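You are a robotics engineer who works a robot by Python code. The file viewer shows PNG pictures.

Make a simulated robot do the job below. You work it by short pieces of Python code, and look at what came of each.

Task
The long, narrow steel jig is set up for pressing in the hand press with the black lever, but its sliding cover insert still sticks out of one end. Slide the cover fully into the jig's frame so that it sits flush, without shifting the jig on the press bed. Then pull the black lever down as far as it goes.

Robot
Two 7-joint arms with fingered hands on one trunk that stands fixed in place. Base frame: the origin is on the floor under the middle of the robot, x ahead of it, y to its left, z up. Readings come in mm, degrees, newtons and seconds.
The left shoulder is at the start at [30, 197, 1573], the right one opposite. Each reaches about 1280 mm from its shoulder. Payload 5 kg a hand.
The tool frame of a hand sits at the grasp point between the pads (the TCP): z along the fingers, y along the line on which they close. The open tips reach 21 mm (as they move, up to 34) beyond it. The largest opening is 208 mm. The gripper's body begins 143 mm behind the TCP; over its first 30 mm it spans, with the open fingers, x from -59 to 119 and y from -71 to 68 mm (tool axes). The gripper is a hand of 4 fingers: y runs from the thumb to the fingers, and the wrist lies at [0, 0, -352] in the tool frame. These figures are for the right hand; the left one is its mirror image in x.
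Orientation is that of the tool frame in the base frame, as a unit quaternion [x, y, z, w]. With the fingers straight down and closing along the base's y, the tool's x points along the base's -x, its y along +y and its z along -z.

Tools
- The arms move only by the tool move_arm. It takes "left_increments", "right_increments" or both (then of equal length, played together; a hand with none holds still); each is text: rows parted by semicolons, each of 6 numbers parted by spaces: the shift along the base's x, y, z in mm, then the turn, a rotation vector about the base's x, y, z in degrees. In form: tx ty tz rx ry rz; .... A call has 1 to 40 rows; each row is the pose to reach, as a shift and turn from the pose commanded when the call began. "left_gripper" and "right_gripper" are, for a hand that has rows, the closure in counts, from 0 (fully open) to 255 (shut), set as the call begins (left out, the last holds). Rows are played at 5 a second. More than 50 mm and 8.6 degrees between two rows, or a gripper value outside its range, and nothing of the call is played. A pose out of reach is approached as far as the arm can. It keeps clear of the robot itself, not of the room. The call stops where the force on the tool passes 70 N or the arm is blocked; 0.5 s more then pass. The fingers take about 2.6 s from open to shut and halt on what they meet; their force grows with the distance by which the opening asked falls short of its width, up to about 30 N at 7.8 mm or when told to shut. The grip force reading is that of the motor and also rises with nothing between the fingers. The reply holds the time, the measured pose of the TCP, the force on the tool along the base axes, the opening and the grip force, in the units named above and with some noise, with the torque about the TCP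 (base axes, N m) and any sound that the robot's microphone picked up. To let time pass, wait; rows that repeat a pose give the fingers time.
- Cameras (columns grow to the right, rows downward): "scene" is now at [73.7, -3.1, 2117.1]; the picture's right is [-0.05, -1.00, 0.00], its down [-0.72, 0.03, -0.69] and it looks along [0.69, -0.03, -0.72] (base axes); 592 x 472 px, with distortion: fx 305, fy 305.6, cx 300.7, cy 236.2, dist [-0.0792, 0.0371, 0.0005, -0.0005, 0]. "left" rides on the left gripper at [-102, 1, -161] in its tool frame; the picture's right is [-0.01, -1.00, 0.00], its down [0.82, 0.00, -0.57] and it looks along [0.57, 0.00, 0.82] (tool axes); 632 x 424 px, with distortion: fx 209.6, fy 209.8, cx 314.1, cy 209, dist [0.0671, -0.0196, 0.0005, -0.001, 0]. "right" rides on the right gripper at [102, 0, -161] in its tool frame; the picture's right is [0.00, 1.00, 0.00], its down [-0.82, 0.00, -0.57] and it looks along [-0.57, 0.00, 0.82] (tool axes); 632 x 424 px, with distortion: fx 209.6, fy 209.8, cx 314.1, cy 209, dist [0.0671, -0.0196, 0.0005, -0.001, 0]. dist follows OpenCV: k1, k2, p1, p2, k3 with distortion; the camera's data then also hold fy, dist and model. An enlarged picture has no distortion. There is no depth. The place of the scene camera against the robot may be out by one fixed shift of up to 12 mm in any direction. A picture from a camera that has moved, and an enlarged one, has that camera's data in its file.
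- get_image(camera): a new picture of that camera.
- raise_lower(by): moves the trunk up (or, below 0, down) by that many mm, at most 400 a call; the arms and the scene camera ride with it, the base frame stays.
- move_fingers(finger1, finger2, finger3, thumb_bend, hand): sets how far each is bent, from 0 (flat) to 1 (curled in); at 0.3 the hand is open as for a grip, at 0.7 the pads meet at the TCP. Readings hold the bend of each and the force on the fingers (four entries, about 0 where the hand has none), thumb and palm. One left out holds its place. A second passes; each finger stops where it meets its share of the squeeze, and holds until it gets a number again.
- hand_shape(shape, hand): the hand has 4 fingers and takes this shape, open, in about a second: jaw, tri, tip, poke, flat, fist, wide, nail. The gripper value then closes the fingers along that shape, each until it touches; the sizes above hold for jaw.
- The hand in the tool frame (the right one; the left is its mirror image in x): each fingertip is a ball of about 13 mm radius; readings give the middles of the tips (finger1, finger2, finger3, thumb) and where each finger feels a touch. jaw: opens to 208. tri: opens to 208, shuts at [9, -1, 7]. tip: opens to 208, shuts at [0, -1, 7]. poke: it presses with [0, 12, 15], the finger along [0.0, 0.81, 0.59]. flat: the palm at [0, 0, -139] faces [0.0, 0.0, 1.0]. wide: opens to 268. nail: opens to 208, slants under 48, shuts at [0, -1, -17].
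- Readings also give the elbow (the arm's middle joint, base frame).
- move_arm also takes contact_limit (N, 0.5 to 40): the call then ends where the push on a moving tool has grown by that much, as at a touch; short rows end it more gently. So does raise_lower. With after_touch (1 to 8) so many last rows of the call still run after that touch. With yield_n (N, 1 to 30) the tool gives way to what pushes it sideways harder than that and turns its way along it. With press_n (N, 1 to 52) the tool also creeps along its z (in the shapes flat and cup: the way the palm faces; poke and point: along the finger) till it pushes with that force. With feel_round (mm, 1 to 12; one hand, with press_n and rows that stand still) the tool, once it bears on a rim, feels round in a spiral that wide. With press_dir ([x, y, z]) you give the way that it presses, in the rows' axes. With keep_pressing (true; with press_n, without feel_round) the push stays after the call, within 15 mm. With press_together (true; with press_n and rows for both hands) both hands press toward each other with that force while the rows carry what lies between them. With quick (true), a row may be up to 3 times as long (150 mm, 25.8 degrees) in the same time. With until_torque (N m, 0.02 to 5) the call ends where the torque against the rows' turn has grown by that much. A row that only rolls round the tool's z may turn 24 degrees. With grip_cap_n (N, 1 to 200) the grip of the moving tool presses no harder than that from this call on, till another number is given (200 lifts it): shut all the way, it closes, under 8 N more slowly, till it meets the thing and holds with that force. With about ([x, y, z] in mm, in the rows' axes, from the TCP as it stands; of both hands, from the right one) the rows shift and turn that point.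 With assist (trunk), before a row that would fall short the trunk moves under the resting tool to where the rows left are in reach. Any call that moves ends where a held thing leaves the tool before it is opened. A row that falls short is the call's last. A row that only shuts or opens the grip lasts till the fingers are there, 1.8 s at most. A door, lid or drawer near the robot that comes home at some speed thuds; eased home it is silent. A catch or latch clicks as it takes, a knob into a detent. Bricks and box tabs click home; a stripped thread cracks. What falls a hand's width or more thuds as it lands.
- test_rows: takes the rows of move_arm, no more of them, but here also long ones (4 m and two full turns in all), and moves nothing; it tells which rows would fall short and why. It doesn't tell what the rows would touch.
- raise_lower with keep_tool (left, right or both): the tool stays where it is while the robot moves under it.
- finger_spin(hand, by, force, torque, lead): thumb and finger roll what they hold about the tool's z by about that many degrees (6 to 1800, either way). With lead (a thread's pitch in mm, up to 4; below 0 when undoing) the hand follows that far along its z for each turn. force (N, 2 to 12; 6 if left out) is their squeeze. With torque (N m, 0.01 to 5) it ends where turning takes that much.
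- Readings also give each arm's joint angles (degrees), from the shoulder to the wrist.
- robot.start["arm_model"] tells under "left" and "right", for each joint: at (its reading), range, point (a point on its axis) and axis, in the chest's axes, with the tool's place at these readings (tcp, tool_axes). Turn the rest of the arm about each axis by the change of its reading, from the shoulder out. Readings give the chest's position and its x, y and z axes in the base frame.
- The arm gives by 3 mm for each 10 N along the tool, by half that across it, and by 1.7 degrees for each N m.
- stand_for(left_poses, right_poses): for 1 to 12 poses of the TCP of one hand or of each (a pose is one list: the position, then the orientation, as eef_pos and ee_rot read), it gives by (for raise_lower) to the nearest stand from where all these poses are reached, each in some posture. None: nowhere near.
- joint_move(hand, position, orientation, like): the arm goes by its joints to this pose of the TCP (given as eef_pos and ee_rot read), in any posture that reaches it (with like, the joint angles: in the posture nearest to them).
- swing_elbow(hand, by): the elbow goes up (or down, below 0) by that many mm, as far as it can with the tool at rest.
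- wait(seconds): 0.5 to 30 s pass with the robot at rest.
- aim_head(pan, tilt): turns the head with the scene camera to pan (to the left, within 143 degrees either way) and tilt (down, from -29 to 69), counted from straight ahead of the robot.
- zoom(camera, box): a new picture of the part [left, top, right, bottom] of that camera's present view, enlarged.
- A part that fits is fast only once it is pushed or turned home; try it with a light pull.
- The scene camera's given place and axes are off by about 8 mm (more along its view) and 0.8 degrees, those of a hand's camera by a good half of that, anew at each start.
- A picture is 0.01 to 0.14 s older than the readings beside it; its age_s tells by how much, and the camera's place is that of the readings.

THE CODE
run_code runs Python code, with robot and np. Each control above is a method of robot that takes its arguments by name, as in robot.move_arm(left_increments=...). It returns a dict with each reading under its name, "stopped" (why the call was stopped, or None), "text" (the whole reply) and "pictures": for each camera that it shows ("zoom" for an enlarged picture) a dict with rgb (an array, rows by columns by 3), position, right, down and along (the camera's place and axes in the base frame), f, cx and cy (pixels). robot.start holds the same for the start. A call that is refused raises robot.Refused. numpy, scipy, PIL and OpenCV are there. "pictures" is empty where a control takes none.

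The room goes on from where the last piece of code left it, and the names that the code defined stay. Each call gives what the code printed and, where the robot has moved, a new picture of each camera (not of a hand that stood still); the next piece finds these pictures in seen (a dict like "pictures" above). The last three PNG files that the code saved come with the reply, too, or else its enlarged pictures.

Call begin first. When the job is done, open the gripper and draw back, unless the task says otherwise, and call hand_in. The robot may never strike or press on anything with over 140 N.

Request:
begin()

```text
The code runs in /workdir/runs/start0.
time_s: 0.0
left_eef_pos: [670.4, 306.7, 1595.6]
left_ee_rot: [0.0, 1.0, 0.0, -0.001]
left_contact_force: [-0.5, -1.4, -0.3]
left_wrist_torque: [0.0, 0.01, 0.0]
left_finger_gap: 208.0
left_grip_force: 0.1
left_shape: jaw
left_bend: [0.3, 0.3, 0.3, 0.3]
left_finger forces: [0.0, 0.1, 0.0, 0.1, 0.1, 0.0]
left_fingertips: [[-36.8, 116.9, 7.5], [0.1, 117.1, 7.9], [36.7, 118.1, 8.1], [-0.2, -120.2, 6.0]]
left_joint angles: [-2.6, 18.5, -0.3, 83.0, -20.3, 79.8, 96.3]
left_elbow: [221.6, 341.5, 1989.0]
right_eef_pos: [640.8, -121.2, 1667.3]
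right_ee_rot: [0.0, 1.0, 0.0, 0.0]
right_contact_force: [-0.9, -0.4, -0.3]
right_wrist_torque: [0.02, -0.01, 0.0]
right_finger_gap: 207.8
right_grip_force: 0.0
right_shape: jaw
right_bend: [0.3, 0.3, 0.3, 0.3]
right_finger forces: [0.0, 0.0, 0.0, 0.0, 0.0, 0.1]
right_fingertips: [[37.3, 117.0, 9.1], [-0.2, 116.4, 9.0], [-36.4, 115.9, 8.7], [0.3, -118.7, 6.3]]
right_joint angles: [-18.0, 19.9, 3.3, 80.5, -19.8, 87.2, -66.6]
right_elbow: [220.6, -287.0, 2005.6]
trunk travel left (down, up): [-425.0, 65.0]
chest position: [5.8, 1.2, 1571.1]
chest axes: [[1.0, 0.0004, -0.0037], [-0.0004, 1.0, -0.0006], [0.0037, 0.0006, 1.0]]
head pan, tilt: [-2.7, 46.1]
at 0 s; pictures: scene, right, left
```

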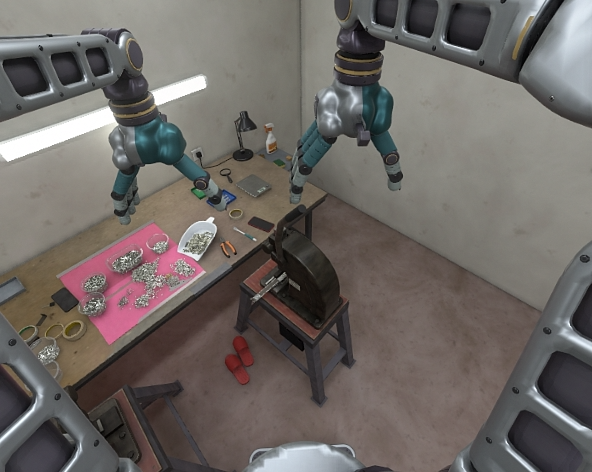

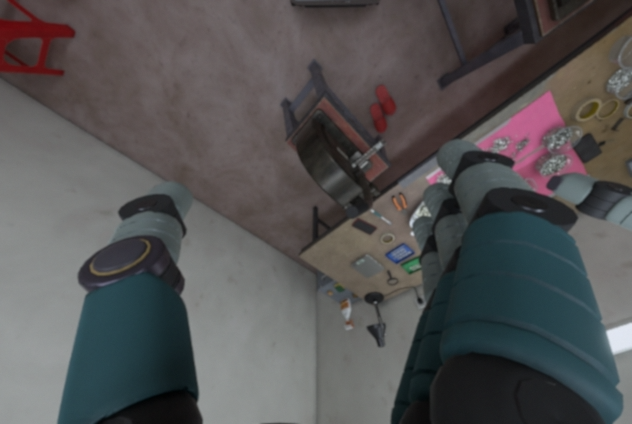

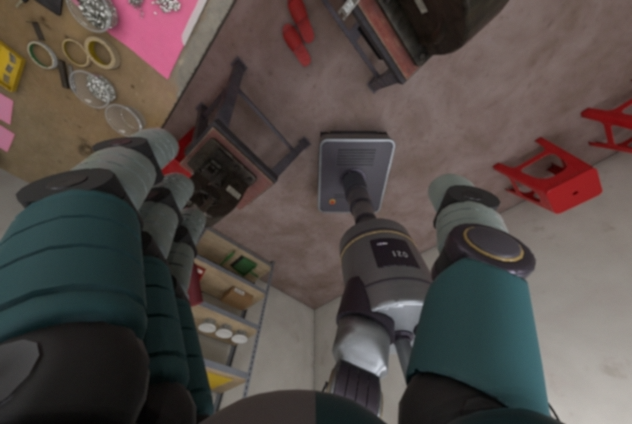

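```python
import numpy as np, cv2
from PIL import Image
def save(p,name):
    Image.fromarray(np.asarray(p['rgb']).astype(np.uint8)).save(name)
print(robot.start.keys())
print(robot.start['arm_model'])
z=robot.zoom(camera='scene',box=[230,190,370,330]); save(z['pictures']['zoom'],'z1.png'); print({k:v for k,v in z['pictures']['zoom'].items() if k!='rgb'})
z=robot.zoom(camera='scene',box=[240,250,310,320]); save(z['pictures']['zoom'],'z2.png')
z=robot.zoom(camera='right',box=[280,90,420,230]); save(z['pictures']['zoom'],'z3.png')
```

```text
dict_keys(['stopped', 'text', 'time_s', 'left_eef_pos', 'left_ee_rot', 'left_contact_force', 'left_wrist_torque', 'left_finger_gap', 'left_grip_force', 'left_shape', 'left_bend', 'left_finger forces', 'left_fingertips', 'left_joint angles', 'left_elbow', 'right_eef_pos', 'right_ee_rot', 'right_contact_force', 'right_wrist_torque', 'right_finger_gap', 'right_grip_force', 'right_shape', 'right_bend', 'right_finger forces', 'right_fingertips', 'right_joint angles', 'right_elbow', 'trunk travel left (down, up)', 'chest position', 'chest axes', 'head pan, tilt', 'pictures', 'arm_model'])
{'left': {'at': [-2.65, 18.5, -0.25, 83.04, -20.29, 79.82, 96.26], 'range': [[-129.0, 129.0], [-84.0, 118.0], [-147.0, 147.0], [2.0, 147.0], [-164.0, 164.0], [-115.0, 115.0], [-172.0, 172.0]], 'point': [[24.8, 134.9, -165.3], [24.2, 195.9, 1.9], [69.2, 240.5, 130.7], [215.2, 338.3, 419.0], [362.1, 337.3, 434.8], [656.2, 305.1, 383.6], [656.7, 305.2, 313.6]], 'axis': [[-0.0035, 0.3423, 0.9396], [0.0474, 0.9386, -0.3418], [-0.3138, -0.3108, -0.8972], [0.0432, 0.9392, -0.3405], [-0.9796, 0.1069, 0.1705], [0.1087, 0.9941, 0.0013], [-0.0063, -0.0006, 1.0]], 'slides': [False, False, False, False, False, False, False], 'tcp': [658.5, 305.4, 31.4], 'tool_axes': [[-1.0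, -0.0004, -0.0063], [-0.0004, 1.0, 0.0006], [0.0063, 0.0006, -1.0]]}, 'right': {'at': [-18.02, 19.86, 3.29, 80.55, -19.83, 87.2, -66.56], 'range': [[-129.0, 129.0], [-84.0, 118.0], [-147.0, 147.0], [2.0, 147.0], [-164.0, 164.0], [-115.0, 115.0], [-172.0, 172.0]], 'point': [[24.8, -136.7, -165.5], [24.2, -197.9, 1.7], [70.1, -230.1, 133.8], [214.9, -286.2, 433.6], [351.8, -242.7, 468.1], [627.0, -123.3, 455.2], [627.4, -123.2, 385.2]], 'axis': [[0.0035, 0.3435, -0.9392], [-0.3106, 0.8931, 0.3255], [0.3196, -0.2244, 0.9206], [-0.3614, 0.8692, 0.3374], [0.9165, 0.3977, -0.0428], [-0.3981, 0.9173, -0.0017], [0.0062, 0.0008, -1.0]], 'slides': [False, False, False, False, False, False, False], 'tcp': [629.2, -123.0, 103.1], 'tool_axes': [[-1.0, -0.0005, -0.0062], [-0.0005, 1.0, 0.0008], [0.0062, 0.0008, -1.0]]}}
{'position': array([  73.7,   -3.1, 2117.1]), 'right': array([-4.610e-02, -9.989e-01,  8.000e-04]), 'down': array([-0.7217,  0.0328, -0.6914]), 'along': array([ 0.6906, -0.0325, -0.7225]), 'f': 1029.5, 'cx': 298.1, 'cy': 156.6, 'age_s': 0.106}
at 0 s; pictures: z1.png, z2.png, z3.png
```

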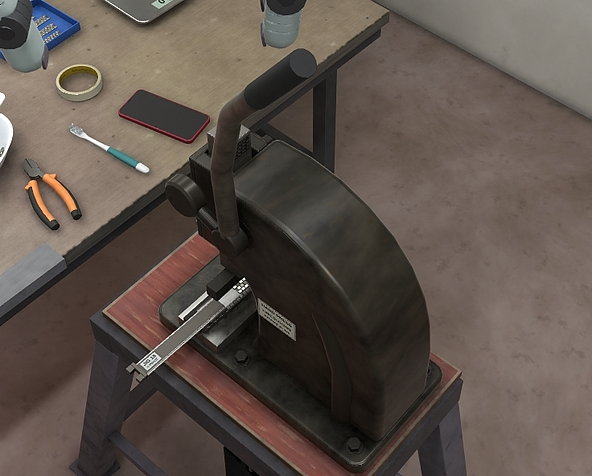

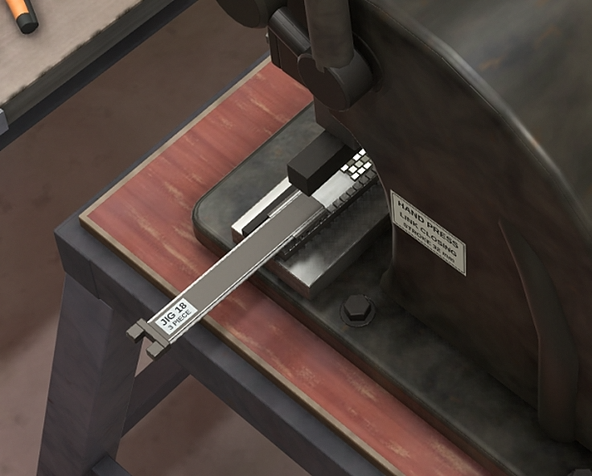

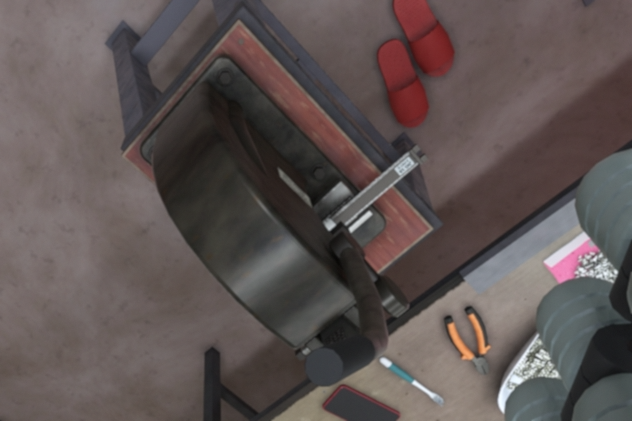

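```python
from scipy.spatial.transform import Rotation as Rot
np.set_printoptions(precision=1,suppress=True,linewidth=150)
P={}
def zm(cam,box,name):
    z=robot.zoom(camera=cam,box=box)['pictures']['zoom']; P[name]=z; save(z,name+'.png'); return z
def ray(p,uv):
    u,v=uv
    if 'dist' in p and p['dist'] is not None:
        K=np.array([[p['f'],0,p['cx']],[0,p.get('fy',p['f']),p['cy']],[0,0,1]],float)
        x,y=cv2.undistortPoints(np.array([[[u,v]]],float),K,np.array(p['dist'],float))[0,0]
    else:
        x=(u-p['cx'])/p['f']; y=(v-p['cy'])/p['f']
    d=np.array(p['right'])*x+np.array(p['down'])*y+np.array(p['along'])
    return np.array(p['position'],float),d/np.linalg.norm(d)
def tri(*obs):
    A=np.zeros((3,3));b=np.zeros(3);R=[]
    for p,uv in obs:
        if isinstance(p,str):p=P[p]
        o,d=ray(p,uv);M=np.eye(3)-np.outer(d,d);A+=M;b+=M@o;R.append((o,M))
    X=np.linalg.solve(A,b)
    return X,np.array([np.linalg.norm(M@(X-o)) for o,M in R])
def onz(p,uv,z):
    if isinstance(p,str):p=P[p]
    o,d=ray(p,uv);return o+d*(z-o[2])/d[2]
def proj(p,X):
    if isinstance(p,str):p=P[p]
    d=np.array(X,float)-np.array(p['position'])
    c=np.array([d@np.array(p['right']),d@np.array(p['down']),d@np.array(p['along'])])
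    if 'dist' in p and p['dist'] is not None:
        K=np.array([[p['f'],0,p['cx']],[0,p.get('fy',p['f']),p['cy']],[0,0,1]],float)
        return cv2.projectPoints(c[None],np.zeros(3),np.zeros(3),K,np.array(p['dist'],float))[0][0,0]
    return np.array([p['cx']+p['f']*c[0]/c[2],p['cy']+p['f']*c[1]/c[2]])
zm('scene',[230,190,370,330],'s1');zm('scene',[240,250,310,320],'s2');zm('right',[280,90,420,230],'r1')
for k in P: print(k,P[k]['rgb'].shape,{a:b for a,b in P[k].items() if a!='rgb'})
print('cover label',tri(('s2',(175,318)),('r1',(405,166))))
print('cover tail',tri(('s2',(145,339)),('r1',(420,154))))
print('cover in',tri(('s2',(315,203)),('r1',(334,224))))
print('lever top',tri(('s1',(303,63)),('r1',(324,366))))
print('lever hub',tri(('s1',(232,242)),('r1',(343,240))))
print('stool corner',tri(('s1',(102,311)),('r1',(433,227))))
print('stool corner',tri(('s1',(461,374)),('r1',(122,152))))
print('bolt',tri(('s1',(241,356)),('r1',(319,173))))
print('bolt',tri(('s1',(353,446)),('r1',(226,78))))
```

```text
s1 (476, 592, 3) {'position': array([  73.7,   -3.1, 2117.1]), 'right': array([-0., -1.,  0.]), 'down': array([-0.7,  0. , -0.7]), 'along': array([ 0.7, -0. , -0.7]), 'f': 1029.5, 'cx': 298.1, 'cy': 156.6, 'age_s': 0.106}
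s2 (476, 592, 3) {'position': array([  73.7,   -3.1, 2117.1]), 'right': array([-0., -1.,  0.]), 'down': array([-0.7,  0. , -0.7]), 'along': array([ 0.7, -0. , -0.7]), 'f': 2059.0, 'cx': 470.8, 'cy': -93.0, 'age_s': 0.106}
r1 (421, 632, 3) {'position': array([ 539. , -121.3, 1829.9]), 'right': array([ 0.,  1., -0.]), 'down': array([ 0.8, -0. ,  0.6]), 'along': array([ 0.6, -0. , -0.8]), 'f': 641.7, 'cx': 208.2, 'cy': 357.1, 'age_s': 0.102}
cover label (array([840.7, 158.4, 921.5]), array([2.1, 2.1]))
cover tail (array([823.4, 176.7, 923.6]), array([2.8, 2.8]))
cover in (array([924.3,  64.3, 931.1]), array([1.8, 1.8]))
lever top (array([ 784.8,  -44.4, 1492.4]), array([4.6, 4.6]))
lever hub (array([ 849.5,   34.1, 1156.9]), array([6., 6.]))
stool corner (array([955.5, 236. , 878. ]), array([5.8, 5.8]))
stool corner (array([ 826.9, -256.9,  887.2]), array([6.4, 6.4]))
bolt (array([853.7,  37.5, 909.2]), array([0.7, 0.7]))
bolt (array([ 727. , -102.7,  885.1]), array([3.5, 3.5]))
at 0 s; pictures: s1.png, s2.png, r1.png
```

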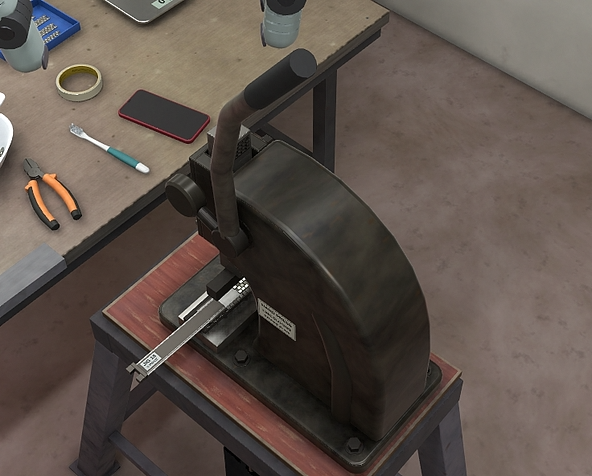

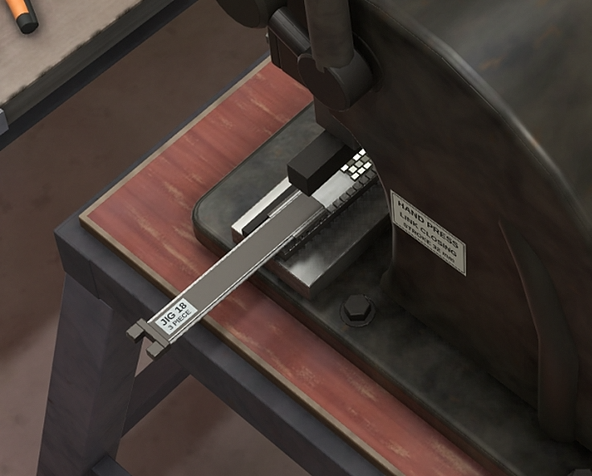

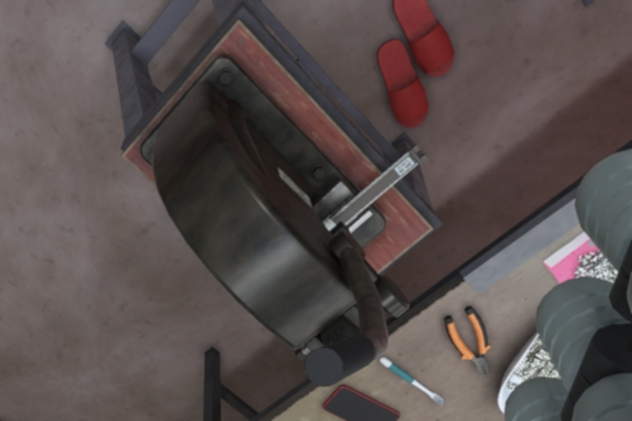

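```python
print('phone',tri(('s1',(164,116)),('r1',(360,405))))
print('pliers',tri(('s1',(42,178)),('r1',(473,357))))
last=robot.start
def st(r,hands=('left','right')):
    global last
    last=r
    for h in hands:
        if h+'_eef_pos' in r:
            print(h,'pos',r[h+'_eef_pos'],'rot',r[h+'_ee_rot'],'F',r[h+'_contact_force'],'T',r[h+'_wrist_torque'],'gap',r[h+'_finger_gap'],'J',r.get(h+'_joint angles'),'elb',r.get(h+'_elbow'))
    print('t',r.get('time_s'),'stopped',r['stopped'])
    return r
def pose(h):
    return np.array(last[h+'_eef_pos'],float),Rot.from_quat(last[h+'_ee_rot'])
def rowsto(h,pos,rot=None,step=40,astep=7,n=None):
    p0,r0=pose(h)
    d=np.array(pos,float)-p0
    rv=np.zeros(3) if rot is None else (rot*r0.inv()).as_rotvec(degrees=True)
    if n is None: n=int(max(1,np.ceil(np.linalg.norm(d)/step),np.ceil(np.linalg.norm(rv)/astep)))
    return [np.r_[d,rv]*(i+1)/n for i in range(n)]
def fmt(rows): return '; '.join(' '.join('%.2f'%x for x in r) for r in rows)
def go(h,pos,rot=None,step=40,astep=7,**kw):
    rows=rowsto(h,pos,rot,step,astep)
    assert len(rows)<=40
    r=robot.move_arm(**{h+'_increments':fmt(rows)},**kw)
    return st(r,(h,))
def test(h,pos,rot=None):
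    r=robot.test_rows(**{h+'_increments':fmt(rowsto(h,pos,rot))}); print(r['text'])
def RZ(a): return Rot.from_euler('z',a,degrees=True)
DOWN=Rot.from_quat([0,1,0,0])
test('right',[500,-400,1667])
test('left',[1000,230,1250],RZ(45)*DOWN)
print(robot.stand_for(left_poses=[[1000,230,1250]+list((RZ(45)*DOWN).as_quat()),[820,180,925]+list((RZ(45)*DOWN).as_quat())])['text'])
```

```text
phone (array([1242.7,  143.5,  981.3]), array([14.3, 14.3]))
pliers (array([1191. ,  345.3,  907.5]), array([9.3, 9.3]))
every row is in reach
right fingertips at the last pose, as now bent (base frame): [[462.0, -285.0, 1660.0], [499.0, -285.0, 1660.0], [536.0, -285.0, 1660.0], [499.0, -520.0, 1663.0]]
left hand would fall short: row 12, 13 (row 12: the arm is stretched; short by 31.0 mm and 3.0 degrees; no clear posture reaches the last pose from here; it does with the tool turned by [-21.0, -21.0, 0.0] degrees about the base axes; with assist the robot looks for a place from which the rows are in reach)
left fingertips at the last pose, as now bent (base frame): [[942.0, 339.0, 1244.0], [915.0, 312.0, 1244.0], [889.0, 286.0, 1243.0], [1083.0, 145.0, 1246.0]]
by: None
at 0 s; pictures: scene
```

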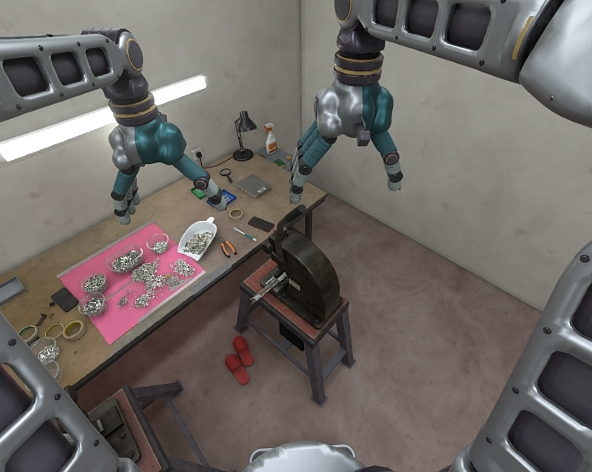

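```python
go('right',[500,-400,1667])
r=st(robot.raise_lower(by=-250))
print(r['chest position'],r['trunk travel left (down, up)'])
test('left',[920,260,1200],RZ(70)*DOWN)
```

```text
right pos [501.6, -399.0, 1672.8] rot [-0.001, 1.0, 0.0, 0.001] F [0.4, -1.0, 1.3] T [-0.02, -0.03, -0.01] gap 207.8 J [-2.3, -2.4, -6.1, 95.8, -20.4, 85.4, -92.4] elb [51.1, -365.2, 2020.7]
t 2.8 stopped None
left pos [669.7, 306.4, 1345.2] rot [-0.001, 1.0, 0.0, -0.001] F [-0.8, 0.0, -0.1] T [0.01, 0.01, 0.02] gap 208.0 J [-2.8, 18.7, -0.5, 82.8, -20.2, 79.9, 96.2] elb [224.3, 339.0, 1739.0]
right pos [501.0, -398.2, 1422.0] rot [-0.001, 1.0, 0.0, 0.0] F [-0.2, -0.5, -0.2] T [0.01, 0.01, -0.01] gap 207.8 J [-2.7, -2.2, -6.5, 95.7, -20.4, 85.3, -92.5] elb [53.5, -364.6, 1775.3]
t 6.5 stopped None
[4.5, -0.7, 1322.3] [-175.0, 315.0]
every row is in reach
left fingertips at the last pose, as now bent (base frame): [[822.0, 335.0, 1194.0], [809.0, 300.0, 1194.0], [796.0, 265.0, 1194.0], [1032.0, 219.0, 1196.0]]
at 6 s; pictures: scene, right, left
```

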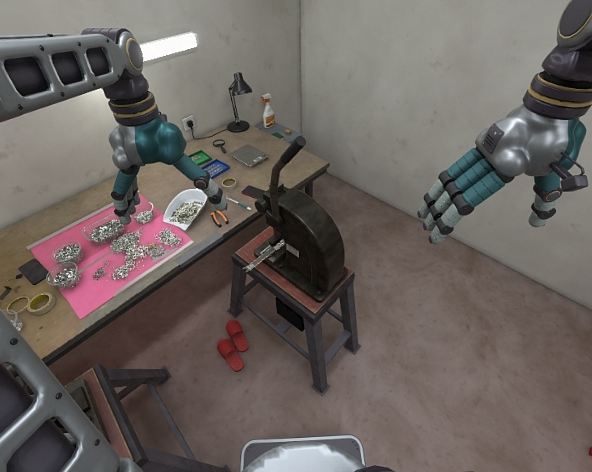

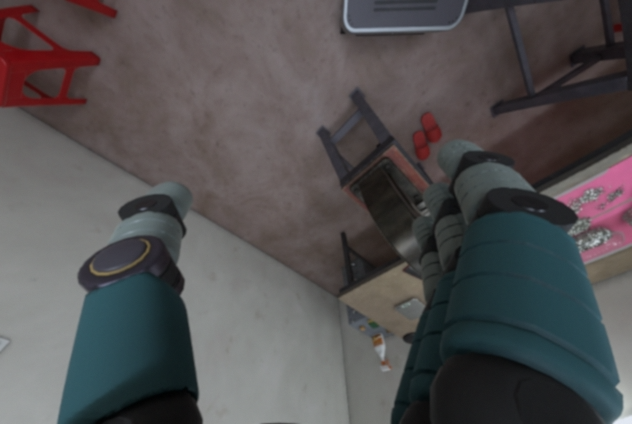

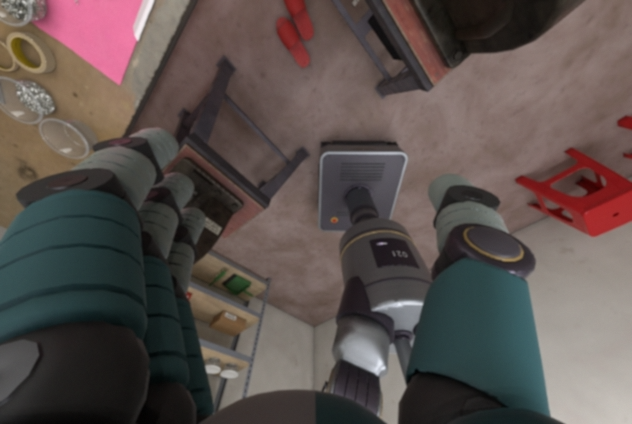

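```python
zm('scene',[230,125,370,305],'s3')
zm('scene',[236,222,306,282],'s4')
go('left',[920,280,1150],RZ(80)*DOWN)
```

```text
left pos [920.2, 279.9, 1150.2] rot [-0.644, 0.765, 0.003, -0.003] F [-0.7, 0.0, -1.7] T [0.02, -0.01, -0.03] gap 208.0 J [-3.1, 62.5, -15.3, 31.4, -6.5, 85.6, 166.6] elb [474.7, 244.2, 1498.7]
t 9.4 stopped None
at 9 s; pictures: scene, left, s3.png, s4.png
```

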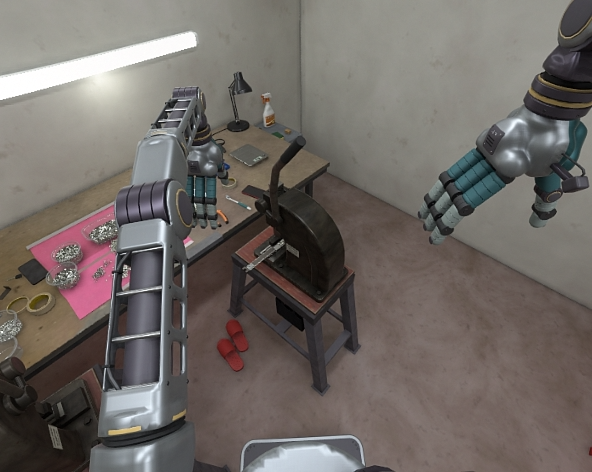

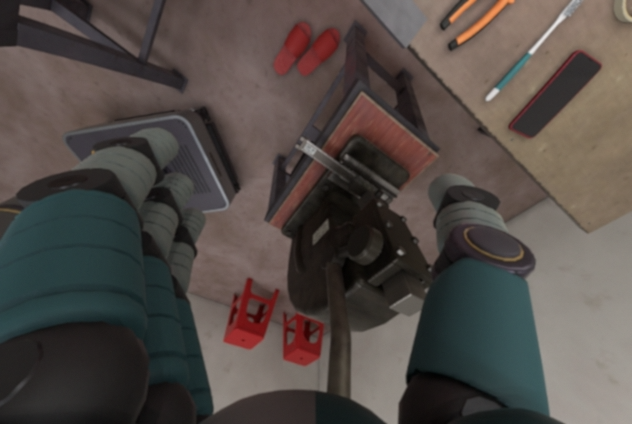

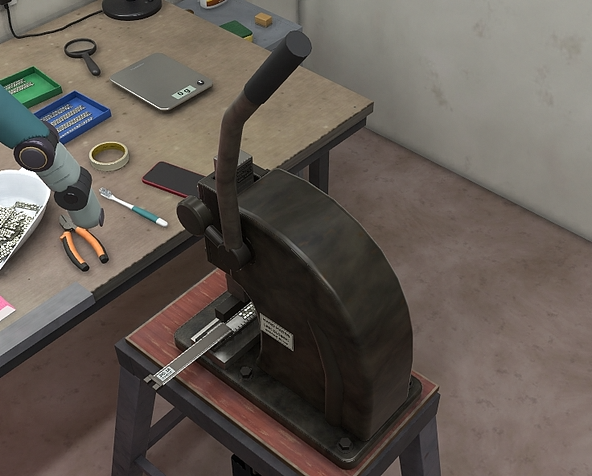

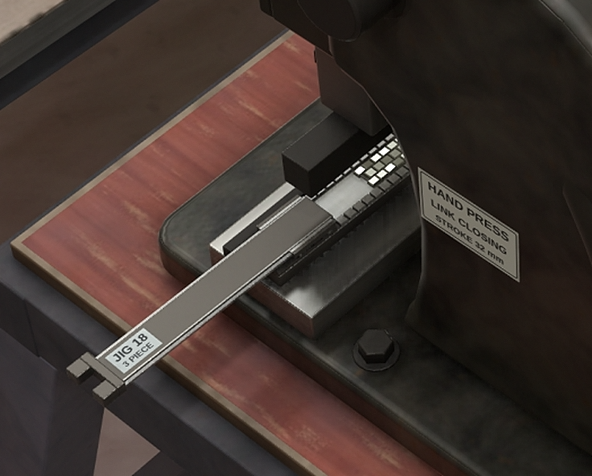

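```python
P['l0']=seen['left']
print({a:b for a,b in P['l0'].items() if a!='rgb'})
zm('left',[285,120,420,220],'l1')
zm('left',[270,170,450,350],'l2')
```

```text
{'position': array([ 937.6,  380.3, 1311.2]), 'right': array([ 1. , -0.2, -0. ]), 'down': array([-0.1, -0.8,  0.6]), 'along': array([-0.1, -0.6, -0.8]), 'f': 209.6, 'cx': 314.1, 'cy': 209.0, 'fy': 209.8, 'dist': array([ 0.1, -0. ,  0. , -0. ,  0. ]), 'model': 'radial', 'age_s': 0.102}
at 9 s; pictures: l1.png, l2.png
```

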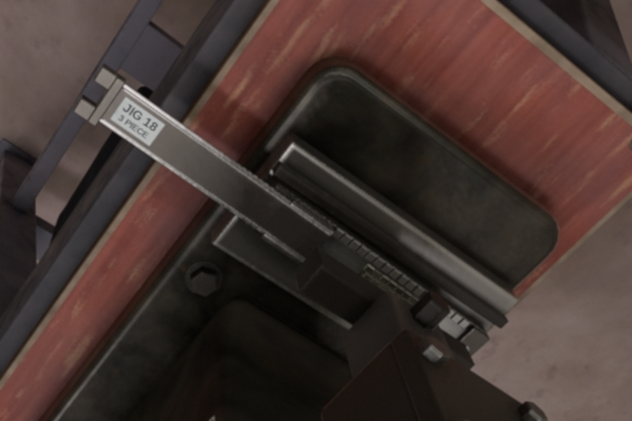

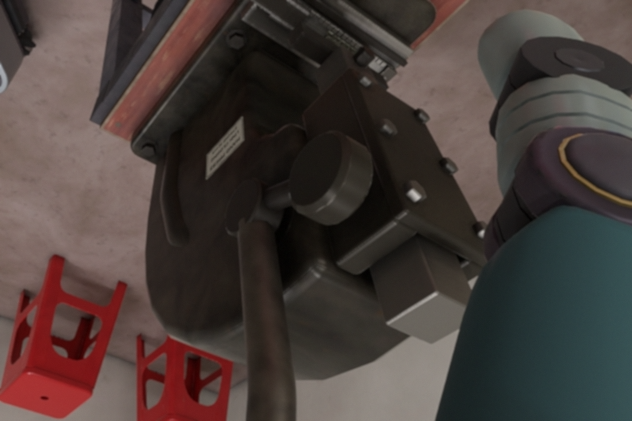

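```python
print('label',tri(('s2',(175,318)),('r1',(405,166)),('s4',(133,352)),('l1',(137,121))))
print('label s4/l1',tri(('s4',(133,352)),('l1',(137,121))))
print('tab front',tri(('s4',(78,369)),('l1',(106,77))))
print('tab back',tri(('s4',(104,389)),('l1',(85,109))))
print('bolt',tri(('s4',(376,346)),('l1',(204,280))))
print('bed back corner',tri(('s4',(313,318)),('l1',(214,244))))
print('bed front corner',tri(('s4',(211,244)),('l1',(293,145))))
print('cover end back',tri(('s4',(335,218)),('l1',(305,260))))
print('cover end front',tri(('s4',(305,196)),('l1',(331,232))))
print('stool corner',tri(('s4',(11,243)),('l0',(362,91))))
print('phone',tri(('s1',(164,116)),('l0',(555,93))))
print('table corner',tri(('s3',(374,101)),('l0',(586,232))))
print('weight',tri(('s3',(189,219)),('l2',(316,172))))
print('hub',tri(('s3',(235,258)),('l2',(240,212))))
print('lever top',tri(('s1',(303,63)),('r1',(324,366)),('s3',(298,43))))
print('grip low',tri(('s1',(252,97)),('r1',(368,345)),('s3',(252,96))))
```

```text
label (array([897.4, 188.3, 809.4]), array([19.7, 20.2, 16. , 22.4]))
label s4/l1 (array([902.9, 193.1, 804.4]), array([18.3, 18.3]))
tab front (array([890.3, 222.2, 808.8]), array([18.1, 18.1]))
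tab back (array([875. , 206.6, 809.5]), array([18.2, 18.2]))
bolt (array([927.2,  59.6, 765.5]), array([19.9, 19.9]))
bed back corner (array([937.7,  94.7, 781.2]), array([19.3, 19.3]))
bed front corner (array([994.5, 155.3, 784.1]), array([19.1, 19.1]))
cover end back (array([996. ,  81.4, 798.1]), array([20.3, 20.3]))
cover end front (array([1013.7,   99.1,  798.7]), array([20.2, 20.2]))
stool corner (array([1044.3,  285.8,  738.6]), array([18.8, 18.8]))
phone (array([1538.1,  196.4,  688.7]), array([17.7, 17.7]))
table corner (array([1792.2, -276.2,  737.4]), array([20.3, 20.3]))
weight (array([ 977.2,  124.4, 1073. ]), array([17.1, 17.1]))
hub (array([ 918.9,   58.4, 1043.6]), array([18.8, 18.8]))
lever top (array([ 802. ,  -41.5, 1471.1]), array([7.9, 4.9, 4.1]))
grip low (array([ 837.7,    8.5, 1392.6]), array([10.7,  5. ,  5.9]))
at 9 s; pictures: none, as the robot has not moved
```

```python
r=st(robot.raise_lower(by=-170,keep_tool='left'))
print(r['trunk travel left (down, up)'])
test('left',[900,320,1000],RZ(75)*DOWN)
```

```text
left pos [921.1, 278.8, 1153.3] rot [-0.642, 0.767, 0.0, 0.001] F [0.0, 0.2, 0.2] T [0.0, 0.0, 0.02] gap 208.0 J [-2.5, 64.8, -13.2, 19.9, -8.1, 94.5, 166.1] elb [480.3, 242.9, 1430.4]
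right pos [500.0, -399.8, 1369.4] rot [-0.001, 1.0, 0.0, 0.0] F [-0.3, -0.1, 0.0] T [0.01, -0.01, 0.03] gap 207.8 J [-1.8, -2.5, -5.6, 95.9, -20.4, 85.3, -92.5] elb [52.7, -365.7, 1719.3]
t 10.9 stopped None
[-122.0, 368.0]
every row is in reach
left fingertips at the last pose, as now bent (base frame): [[794.0, 387.0, 992.0], [785.0, 351.0, 992.0], [775.0, 316.0, 992.0], [1014.0, 290.0, 994.0]]
at 11 s; pictures: scene, right
```

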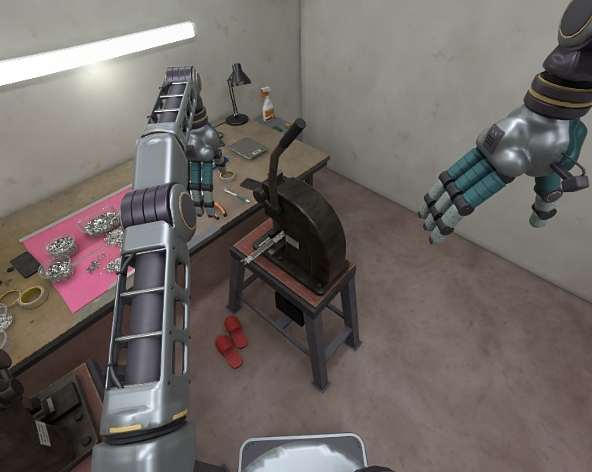

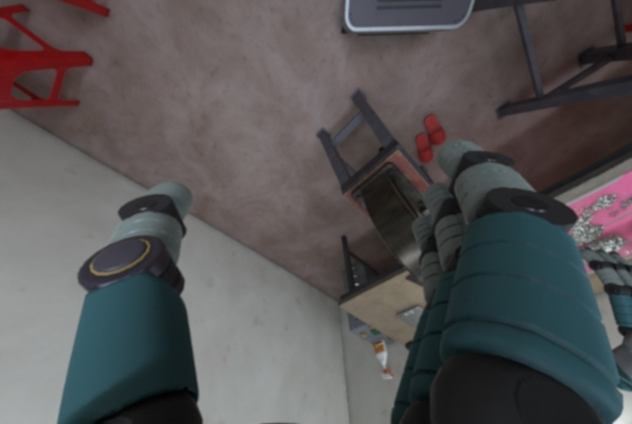

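```python
go('left',[880,310,1100],RZ(75)*DOWN)
r=st(robot.raise_lower(by=-110))
P['l3f']=robot.get_image(camera='left')['pictures']['left']
def zat(cam,X,half,name,asp=1.49):
    p=robot.get_image(camera=cam)['pictures'][cam]; P[name+'f']=p
    c=proj(p,X); H,W=p['rgb'].shape[:2]
    hw=half*W/H
    c[0]=np.clip(c[0],hw,W-hw); c[1]=np.clip(c[1],half,H-half)
    return zm(cam,[int(c[0]-hw),int(c[1]-half),int(c[0]+hw),int(c[1]+half)],name)
zat('left',[960,140,805],65,'l3')
```

```text
left pos [876.7, 313.9, 1104.4] rot [-0.609, 0.793, 0.003, 0.001] F [-1.1, 0.0, -0.3] T [-0.01, 0.0, -0.02] gap 208.0 J [-2.8, 51.9, -13.9, 50.3, -9.6, 76.7, 161.4] elb [431.5, 279.1, 1519.1]
t 12.8 stopped None
left pos [874.6, 315.0, 993.9] rot [-0.609, 0.793, 0.003, 0.001] F [0.3, 0.4, -0.1] T [0.02, -0.02, -0.01] gap 208.0 J [-2.6, 51.9, -13.4, 50.0, -10.0, 76.9, 161.6] elb [433.8, 279.3, 1409.1]
right pos [499.2, -399.0, 1260.6] rot [-0.001, 1.0, 0.0, 0.0] F [0.3, 0.6, -0.6] T [-0.01, -0.04, 0.03] gap 207.8 J [-3.0, -2.5, -6.7, 95.8, -20.4, 85.5, -92.4] elb [52.1, -365.5, 1608.4]
t 14.7 stopped None
at 15 s; pictures: scene, right, left, l3.png
```

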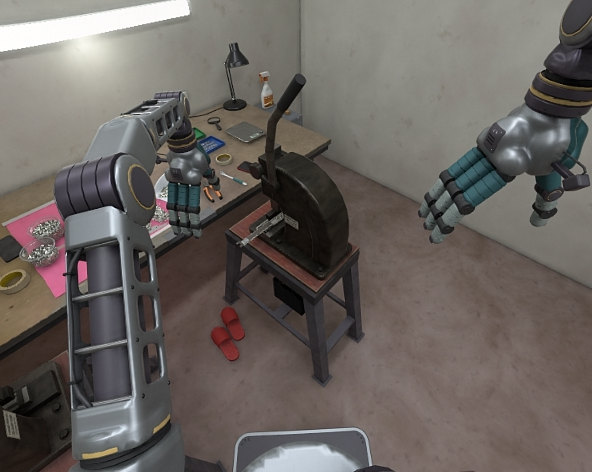

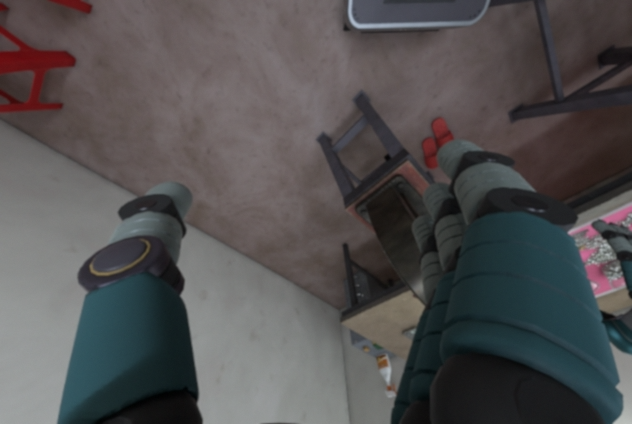

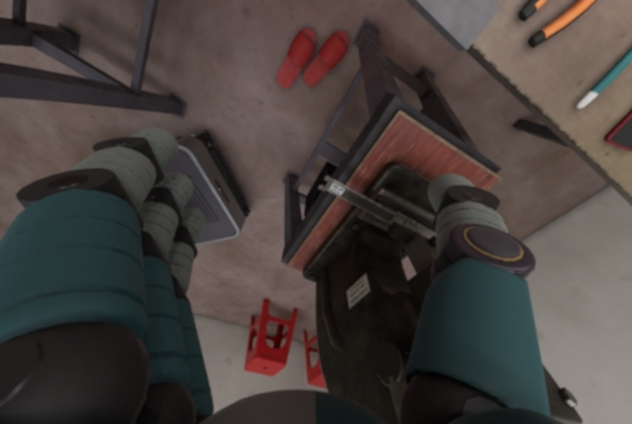

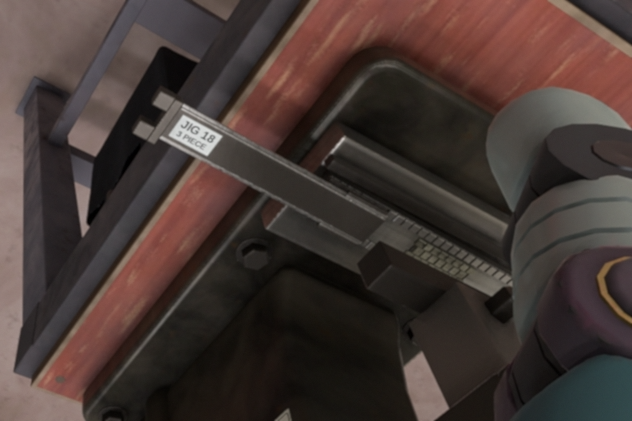

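```python
print('label',tri(('l3',(196,136)),('l1',(137,121))))
print('tab front',tri(('l3',(163,100)),('l1',(106,77))))
print('tab back',tri(('l3',(143,129)),('l1',(85,109))))
print('bolt',tri(('l3',(255,256)),('l1',(204,280))))
print('bed back corner',tri(('l3',(268,227)),('l1',(214,244))))
print('bed front corner',tri(('l3',(344,138)),('l1',(293,145))))
print('stool corner',tri(('l3f',(400,110)),('l0',(362,91))))
zm('scene',[232,192,312,262],'s5')
```

```text
label (array([892.7, 205.3, 791.1]), array([0.6, 0.6]))
tab front (array([879. , 233.1, 789.3]), array([1., 1.]))
tab back (array([862.9, 216.4, 787.8]), array([1., 1.]))
bolt (array([915.4,  72.2, 754.2]), array([1., 1.]))
bed back corner (array([927.1, 104.2, 763.8]), array([0.2, 0.2]))
bed front corner (array([984.9, 165. , 765.2]), array([0.7, 0.7]))
stool corner (array([1039. ,  298.3,  711.7]), array([0.7, 0.7]))
at 15 s; pictures: s5.png
```

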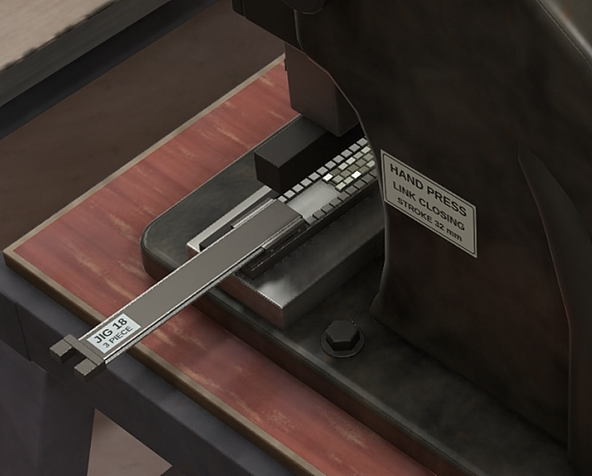

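```python
go('left',[780,330,1000],RZ(-30)*DOWN)
go('left',[800,250,950],RZ(-150)*DOWN)
zat('left',[950,140,785],75,'l4')
```

```text
left pos [782.4, 329.8, 1000.6] rot [0.258, 0.966, -0.002, -0.002] F [-0.4, -0.5, 0.4] T [-0.03, 0.03, 0.0] gap 208.0 J [8.0, 37.5, 5.8, 74.4, -25.3, 69.1, 65.9] elb [354.3, 354.8, 1478.7]
t 18.5 stopped None
left pos [798.7, 249.5, 948.9] rot [0.966, 0.26, -0.001, -0.001] F [-0.5, -0.1, -0.5] T [-0.01, 0.01, 0.0] gap 208.0 J [16.3, 45.2, 27.8, 75.9, -42.5, 70.3, -37.9] elb [385.9, 383.8, 1423.1]
t 22.7 stopped None
at 23 s; pictures: scene, left, l4.png
```

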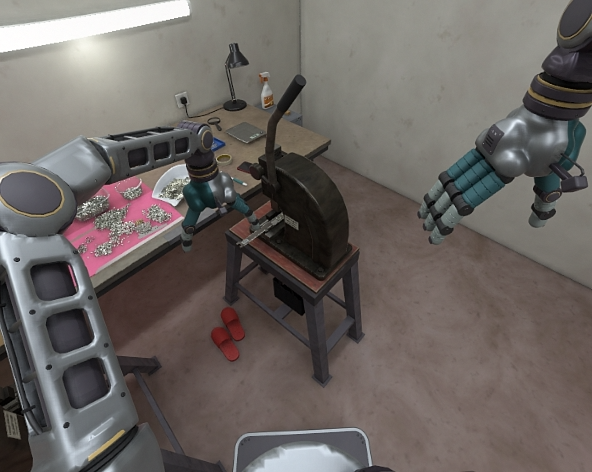

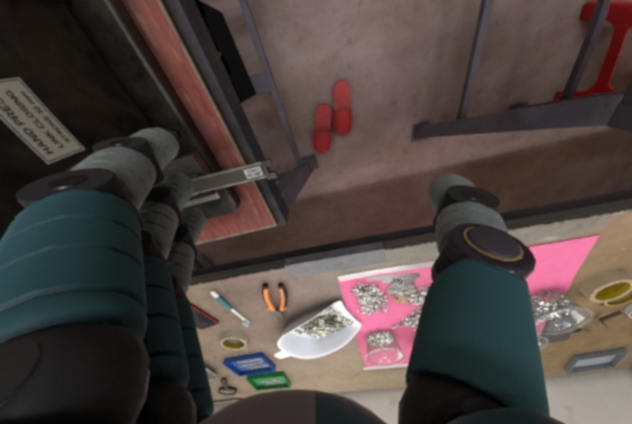

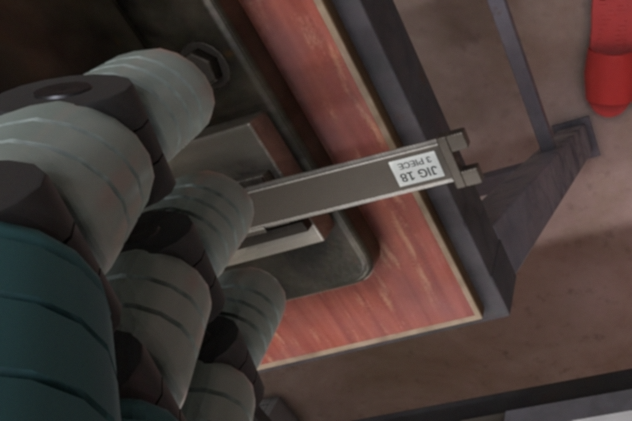

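```python
print('label',tri(('l3',(196,136)),('l1',(137,121)),('l4',(417,169))))
print('tab front',tri(('l3',(163,100)),('l1',(106,77)),('l4',(471,177))))
print('tab back',tri(('l3',(143,129)),('l1',(85,109)),('l4',(457,141))))
print('stool corner',tri(('l3f',(400,110)),('l0',(362,91)),('l4',(481,319))))
print('bed back corner',tri(('l3',(268,227)),('l1',(214,244)),('l4',(250,122))))
go('left',[770,280,950],RZ(-137)*DOWN)
r=st(robot.hand_shape(shape='poke',hand='left'),('left',))
print(r['text'])
```

```text
label (array([893.1, 193.2, 771.4]), array([1.4, 5.6, 6.6]))
tab front (array([879.5, 224. , 774. ]), array([2.6, 5. , 6.9]))
tab back (array([862.7, 207.1, 773.1]), array([2.6, 4.8, 6.7]))
stool corner (array([1044.6,  292.6,  695.7]), array([1.3, 4.6, 5.9]))
bed back corner (array([928.4,  91. , 748.7]), array([1. , 5.2, 6.2]))
left pos [767.0, 278.9, 947.3] rot [0.931, 0.365, 0.006, 0.003] F [0.7, -0.8, 1.0] T [0.02, 0.02, 0.0] gap 208.0 J [18.6, 40.2, 25.5, 82.8, -40.4, 65.8, -26.8] elb [355.3, 397.9, 1452.8]
t 23.6 stopped None
left pos [767.3, 278.5, 947.5] rot [0.931, 0.365, 0.003, 0.002] F [-0.6, 0.3, -0.8] T [-0.02, -0.04, -0.03] gap 0.1 J [18.5, 40.5, 25.5, 82.3, -40.2, 66.2, -27.0] elb [358.9, 396.6, 1448.7]
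t 25.2 stopped None
time_s: 25.2
left_eef_pos: [767.3, 278.5, 947.5]
left_ee_rot: [0.931, 0.365, 0.003, 0.002]
left_contact_force: [-0.6, 0.3, -0.8]
left_wrist_torque: [-0.02, -0.04, -0.03]
left_finger_gap: 0.1
left_grip_force: 0.0
left_shape: poke
left_bend: [0.81, 0.79, 0.81, 0.94]
left_finger forces: [0.1, 0.0, 0.0, 0.1, 0.0, 0.0]
left_fingertips: [[-37.7, 14.4, -49.0], [0.2, 18.3, -47.0], [37.0, 14.7, -48.4], [0.1, 3.6, 6.0]]
left_joint angles: [18.5, 40.5, 25.5, 82.3, -40.2, 66.2, -27.0]
left_elbow: [358.9, 396.6, 1448.7]
right_eef_pos: [499.8, -398.4, 1258.1]
right_ee_rot: [0.0, 1.0, 0.0, 0.0]
right_contact_force: [-0.5, -0.5, 0.0]
right_wrist_torque: [-0.02, 0.03, -0.02]
right_finger_gap: 207.8
right_grip_force: 0.1
right_shape: jaw
right_bend: [0.3, 0.3, 0.3, 0.3]
right_finger forces: [0.1, 0.0, 0.1, 0.0, 0.0, 0.0]
right_fingertips: [[37.3, 117.0, 9.1], [-0.2, 116.4, 9.0], [-36.4, 115.9, 8.7], [0.3, -118.7, 6.3]]
right_joint angles: [-2.9, -2.4, -6.8, 95.9, -20.4, 85.2, -92.5]
right_elbow: [51.8, -364.7, 1607.7]
trunk travel left (down, up): [-12.0, 478.0]
chest position: [4.2, 1.0, 1159.2]
chest axes: [[1.0, 0.0, -0.0035], [0.0, 1.0, 0.0002], [0.0035, -0.0002, 1.0]]
head pan, tilt: [-2.7, 46.1]
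at 25 s; pictures: scene, left
```

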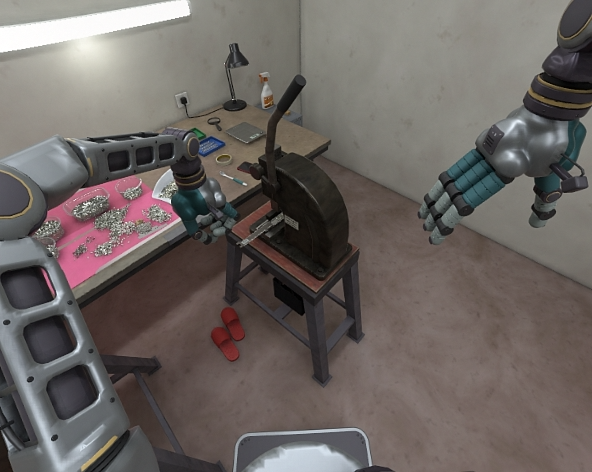

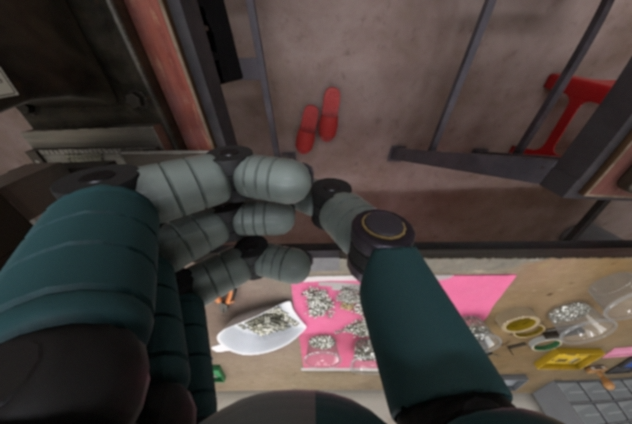

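```python
r=st(robot.hand_shape(shape='wide',hand='left'),('left',))
go('left',[790,290,930],RZ(-225)*DOWN)
V={}
def snap(name,X,half,cam='left'):
    r=robot.wait(seconds=0.5); st(r,())
    zat(cam,X,half,name); V[name]=(np.array(r[cam+'_eef_pos']),Rot.from_quat(r[cam+'_ee_rot']))
snap('l5',[950,140,775],60)
```

```text
left pos [767.3, 279.0, 948.3] rot [0.931, 0.365, 0.003, 0.001] F [-0.9, -0.2, 0.9] T [-0.01, 0.0, 0.0] gap 216.1 J [18.4, 40.5, 25.5, 82.3, -40.2, 66.3, -27.0] elb [359.1, 396.1, 1447.7]
t 26.1 stopped None
left pos [791.9, 289.7, 931.4] rot [0.922, -0.386, -0.003, 0.003] F [-0.3, 0.4, -0.6] T [0.0, 0.02, 0.04] gap 267.1 J [26.4, 48.2, 40.2, 76.4, -51.4, 73.7, -111.9] elb [378.4, 433.5, 1385.0]
t 29.1 stopped None
t 29.6 stopped None
at 30 s; pictures: scene, left, l5.png
```

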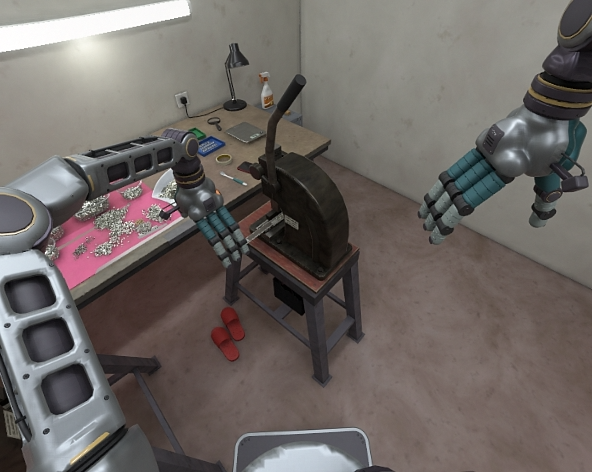

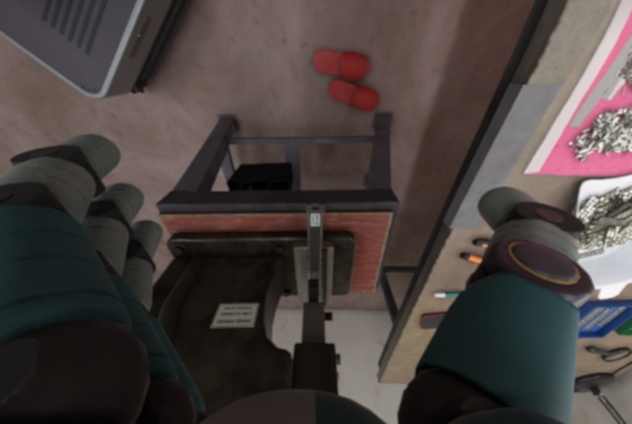

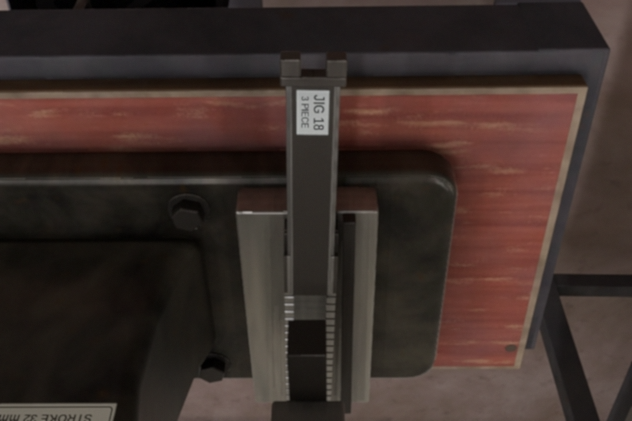

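```python
def RA(ax,a): return Rot.from_rotvec(np.array(ax,float)/np.linalg.norm(ax)*np.radians(a))
U=np.array([.7071,-.7071,0]);W=np.array([.7071,.7071,0]);Z=np.array([0,0,1.])
go('left',[825,265,820],RZ(-225)*DOWN,contact_limit=10)
snap('l6',[950,140,775],60)
zat('left',[975,110,775],36,'l6b')
zat('left',[880,210,775],36,'l6c')
```

```text
left pos [824.8, 267.4, 819.1] rot [0.924, -0.382, -0.001, 0.001] F [0.5, -0.4, 0.0] T [0.05, 0.0, -0.01] gap 267.1 J [24.3, 58.1, 36.8, 72.4, -56.4, 67.9, -109.4] elb [425.9, 415.4, 1317.6]
t 34.9 stopped None
t 35.4 stopped None
at 35 s; pictures: scene, left, l6.png, l6b.png, l6c.png
```

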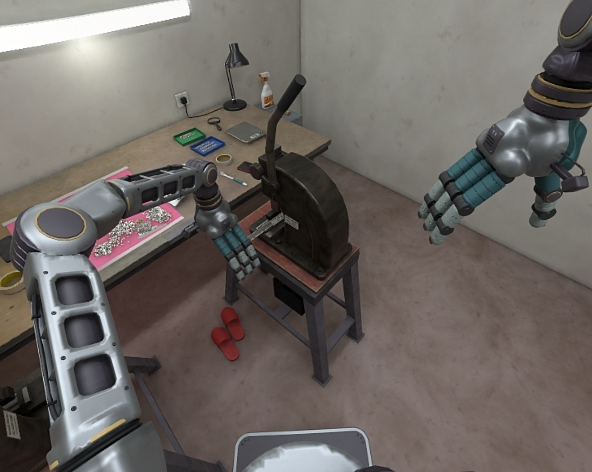

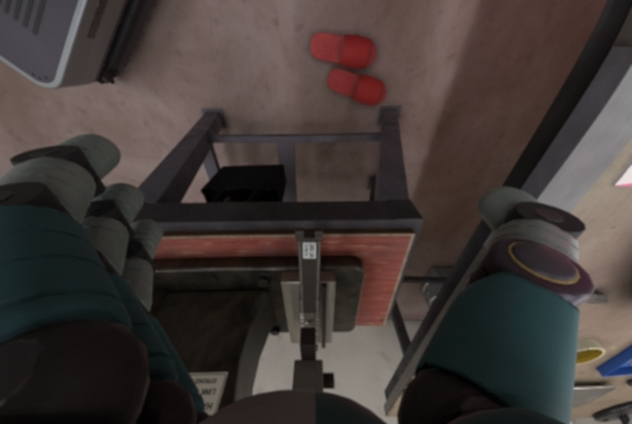

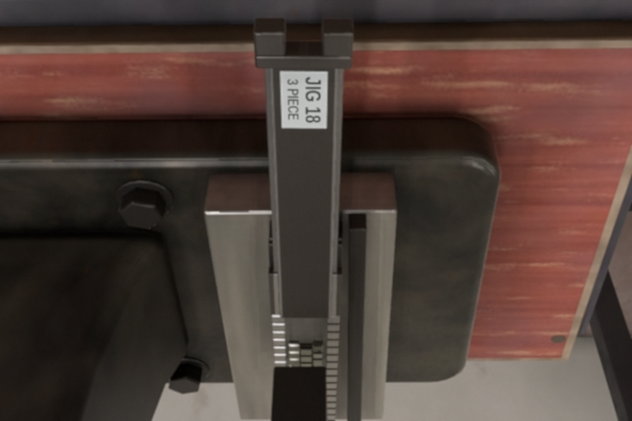

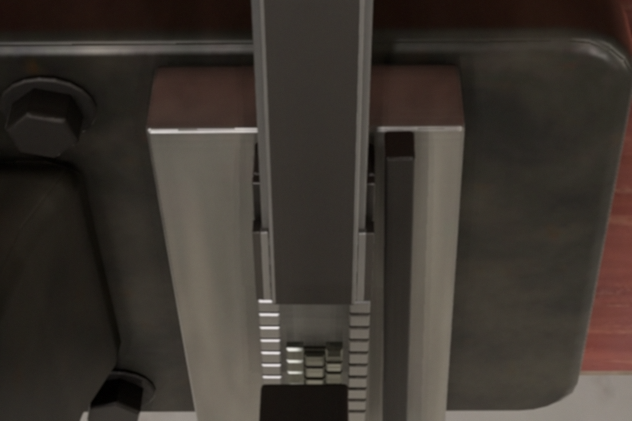

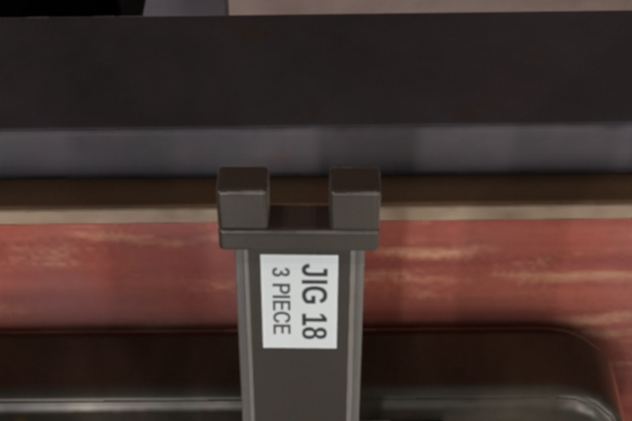

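```python
go('left',[780,180,850],RZ(-190)*DOWN,contact_limit=10)
snap('l7',[950,140,775],72)
zat('left',[975,110,775],36,'l7b')
zat('left',[880,210,775],36,'l7c')
```

```text
left pos [782.1, 178.9, 853.1] rot [0.996, -0.087, 0.001, -0.005] F [0.2, -0.8, -0.3] T [0.0, -0.01, 0.01] gap 267.1 J [17.1, 51.9, 32.3, 82.8, -52.3, 64.0, -65.6] elb [417.3, 379.2, 1377.9]
t 40.0 stopped None
t 40.5 stopped None
at 41 s; pictures: scene, left, l7.png, l7b.png, l7c.png
```

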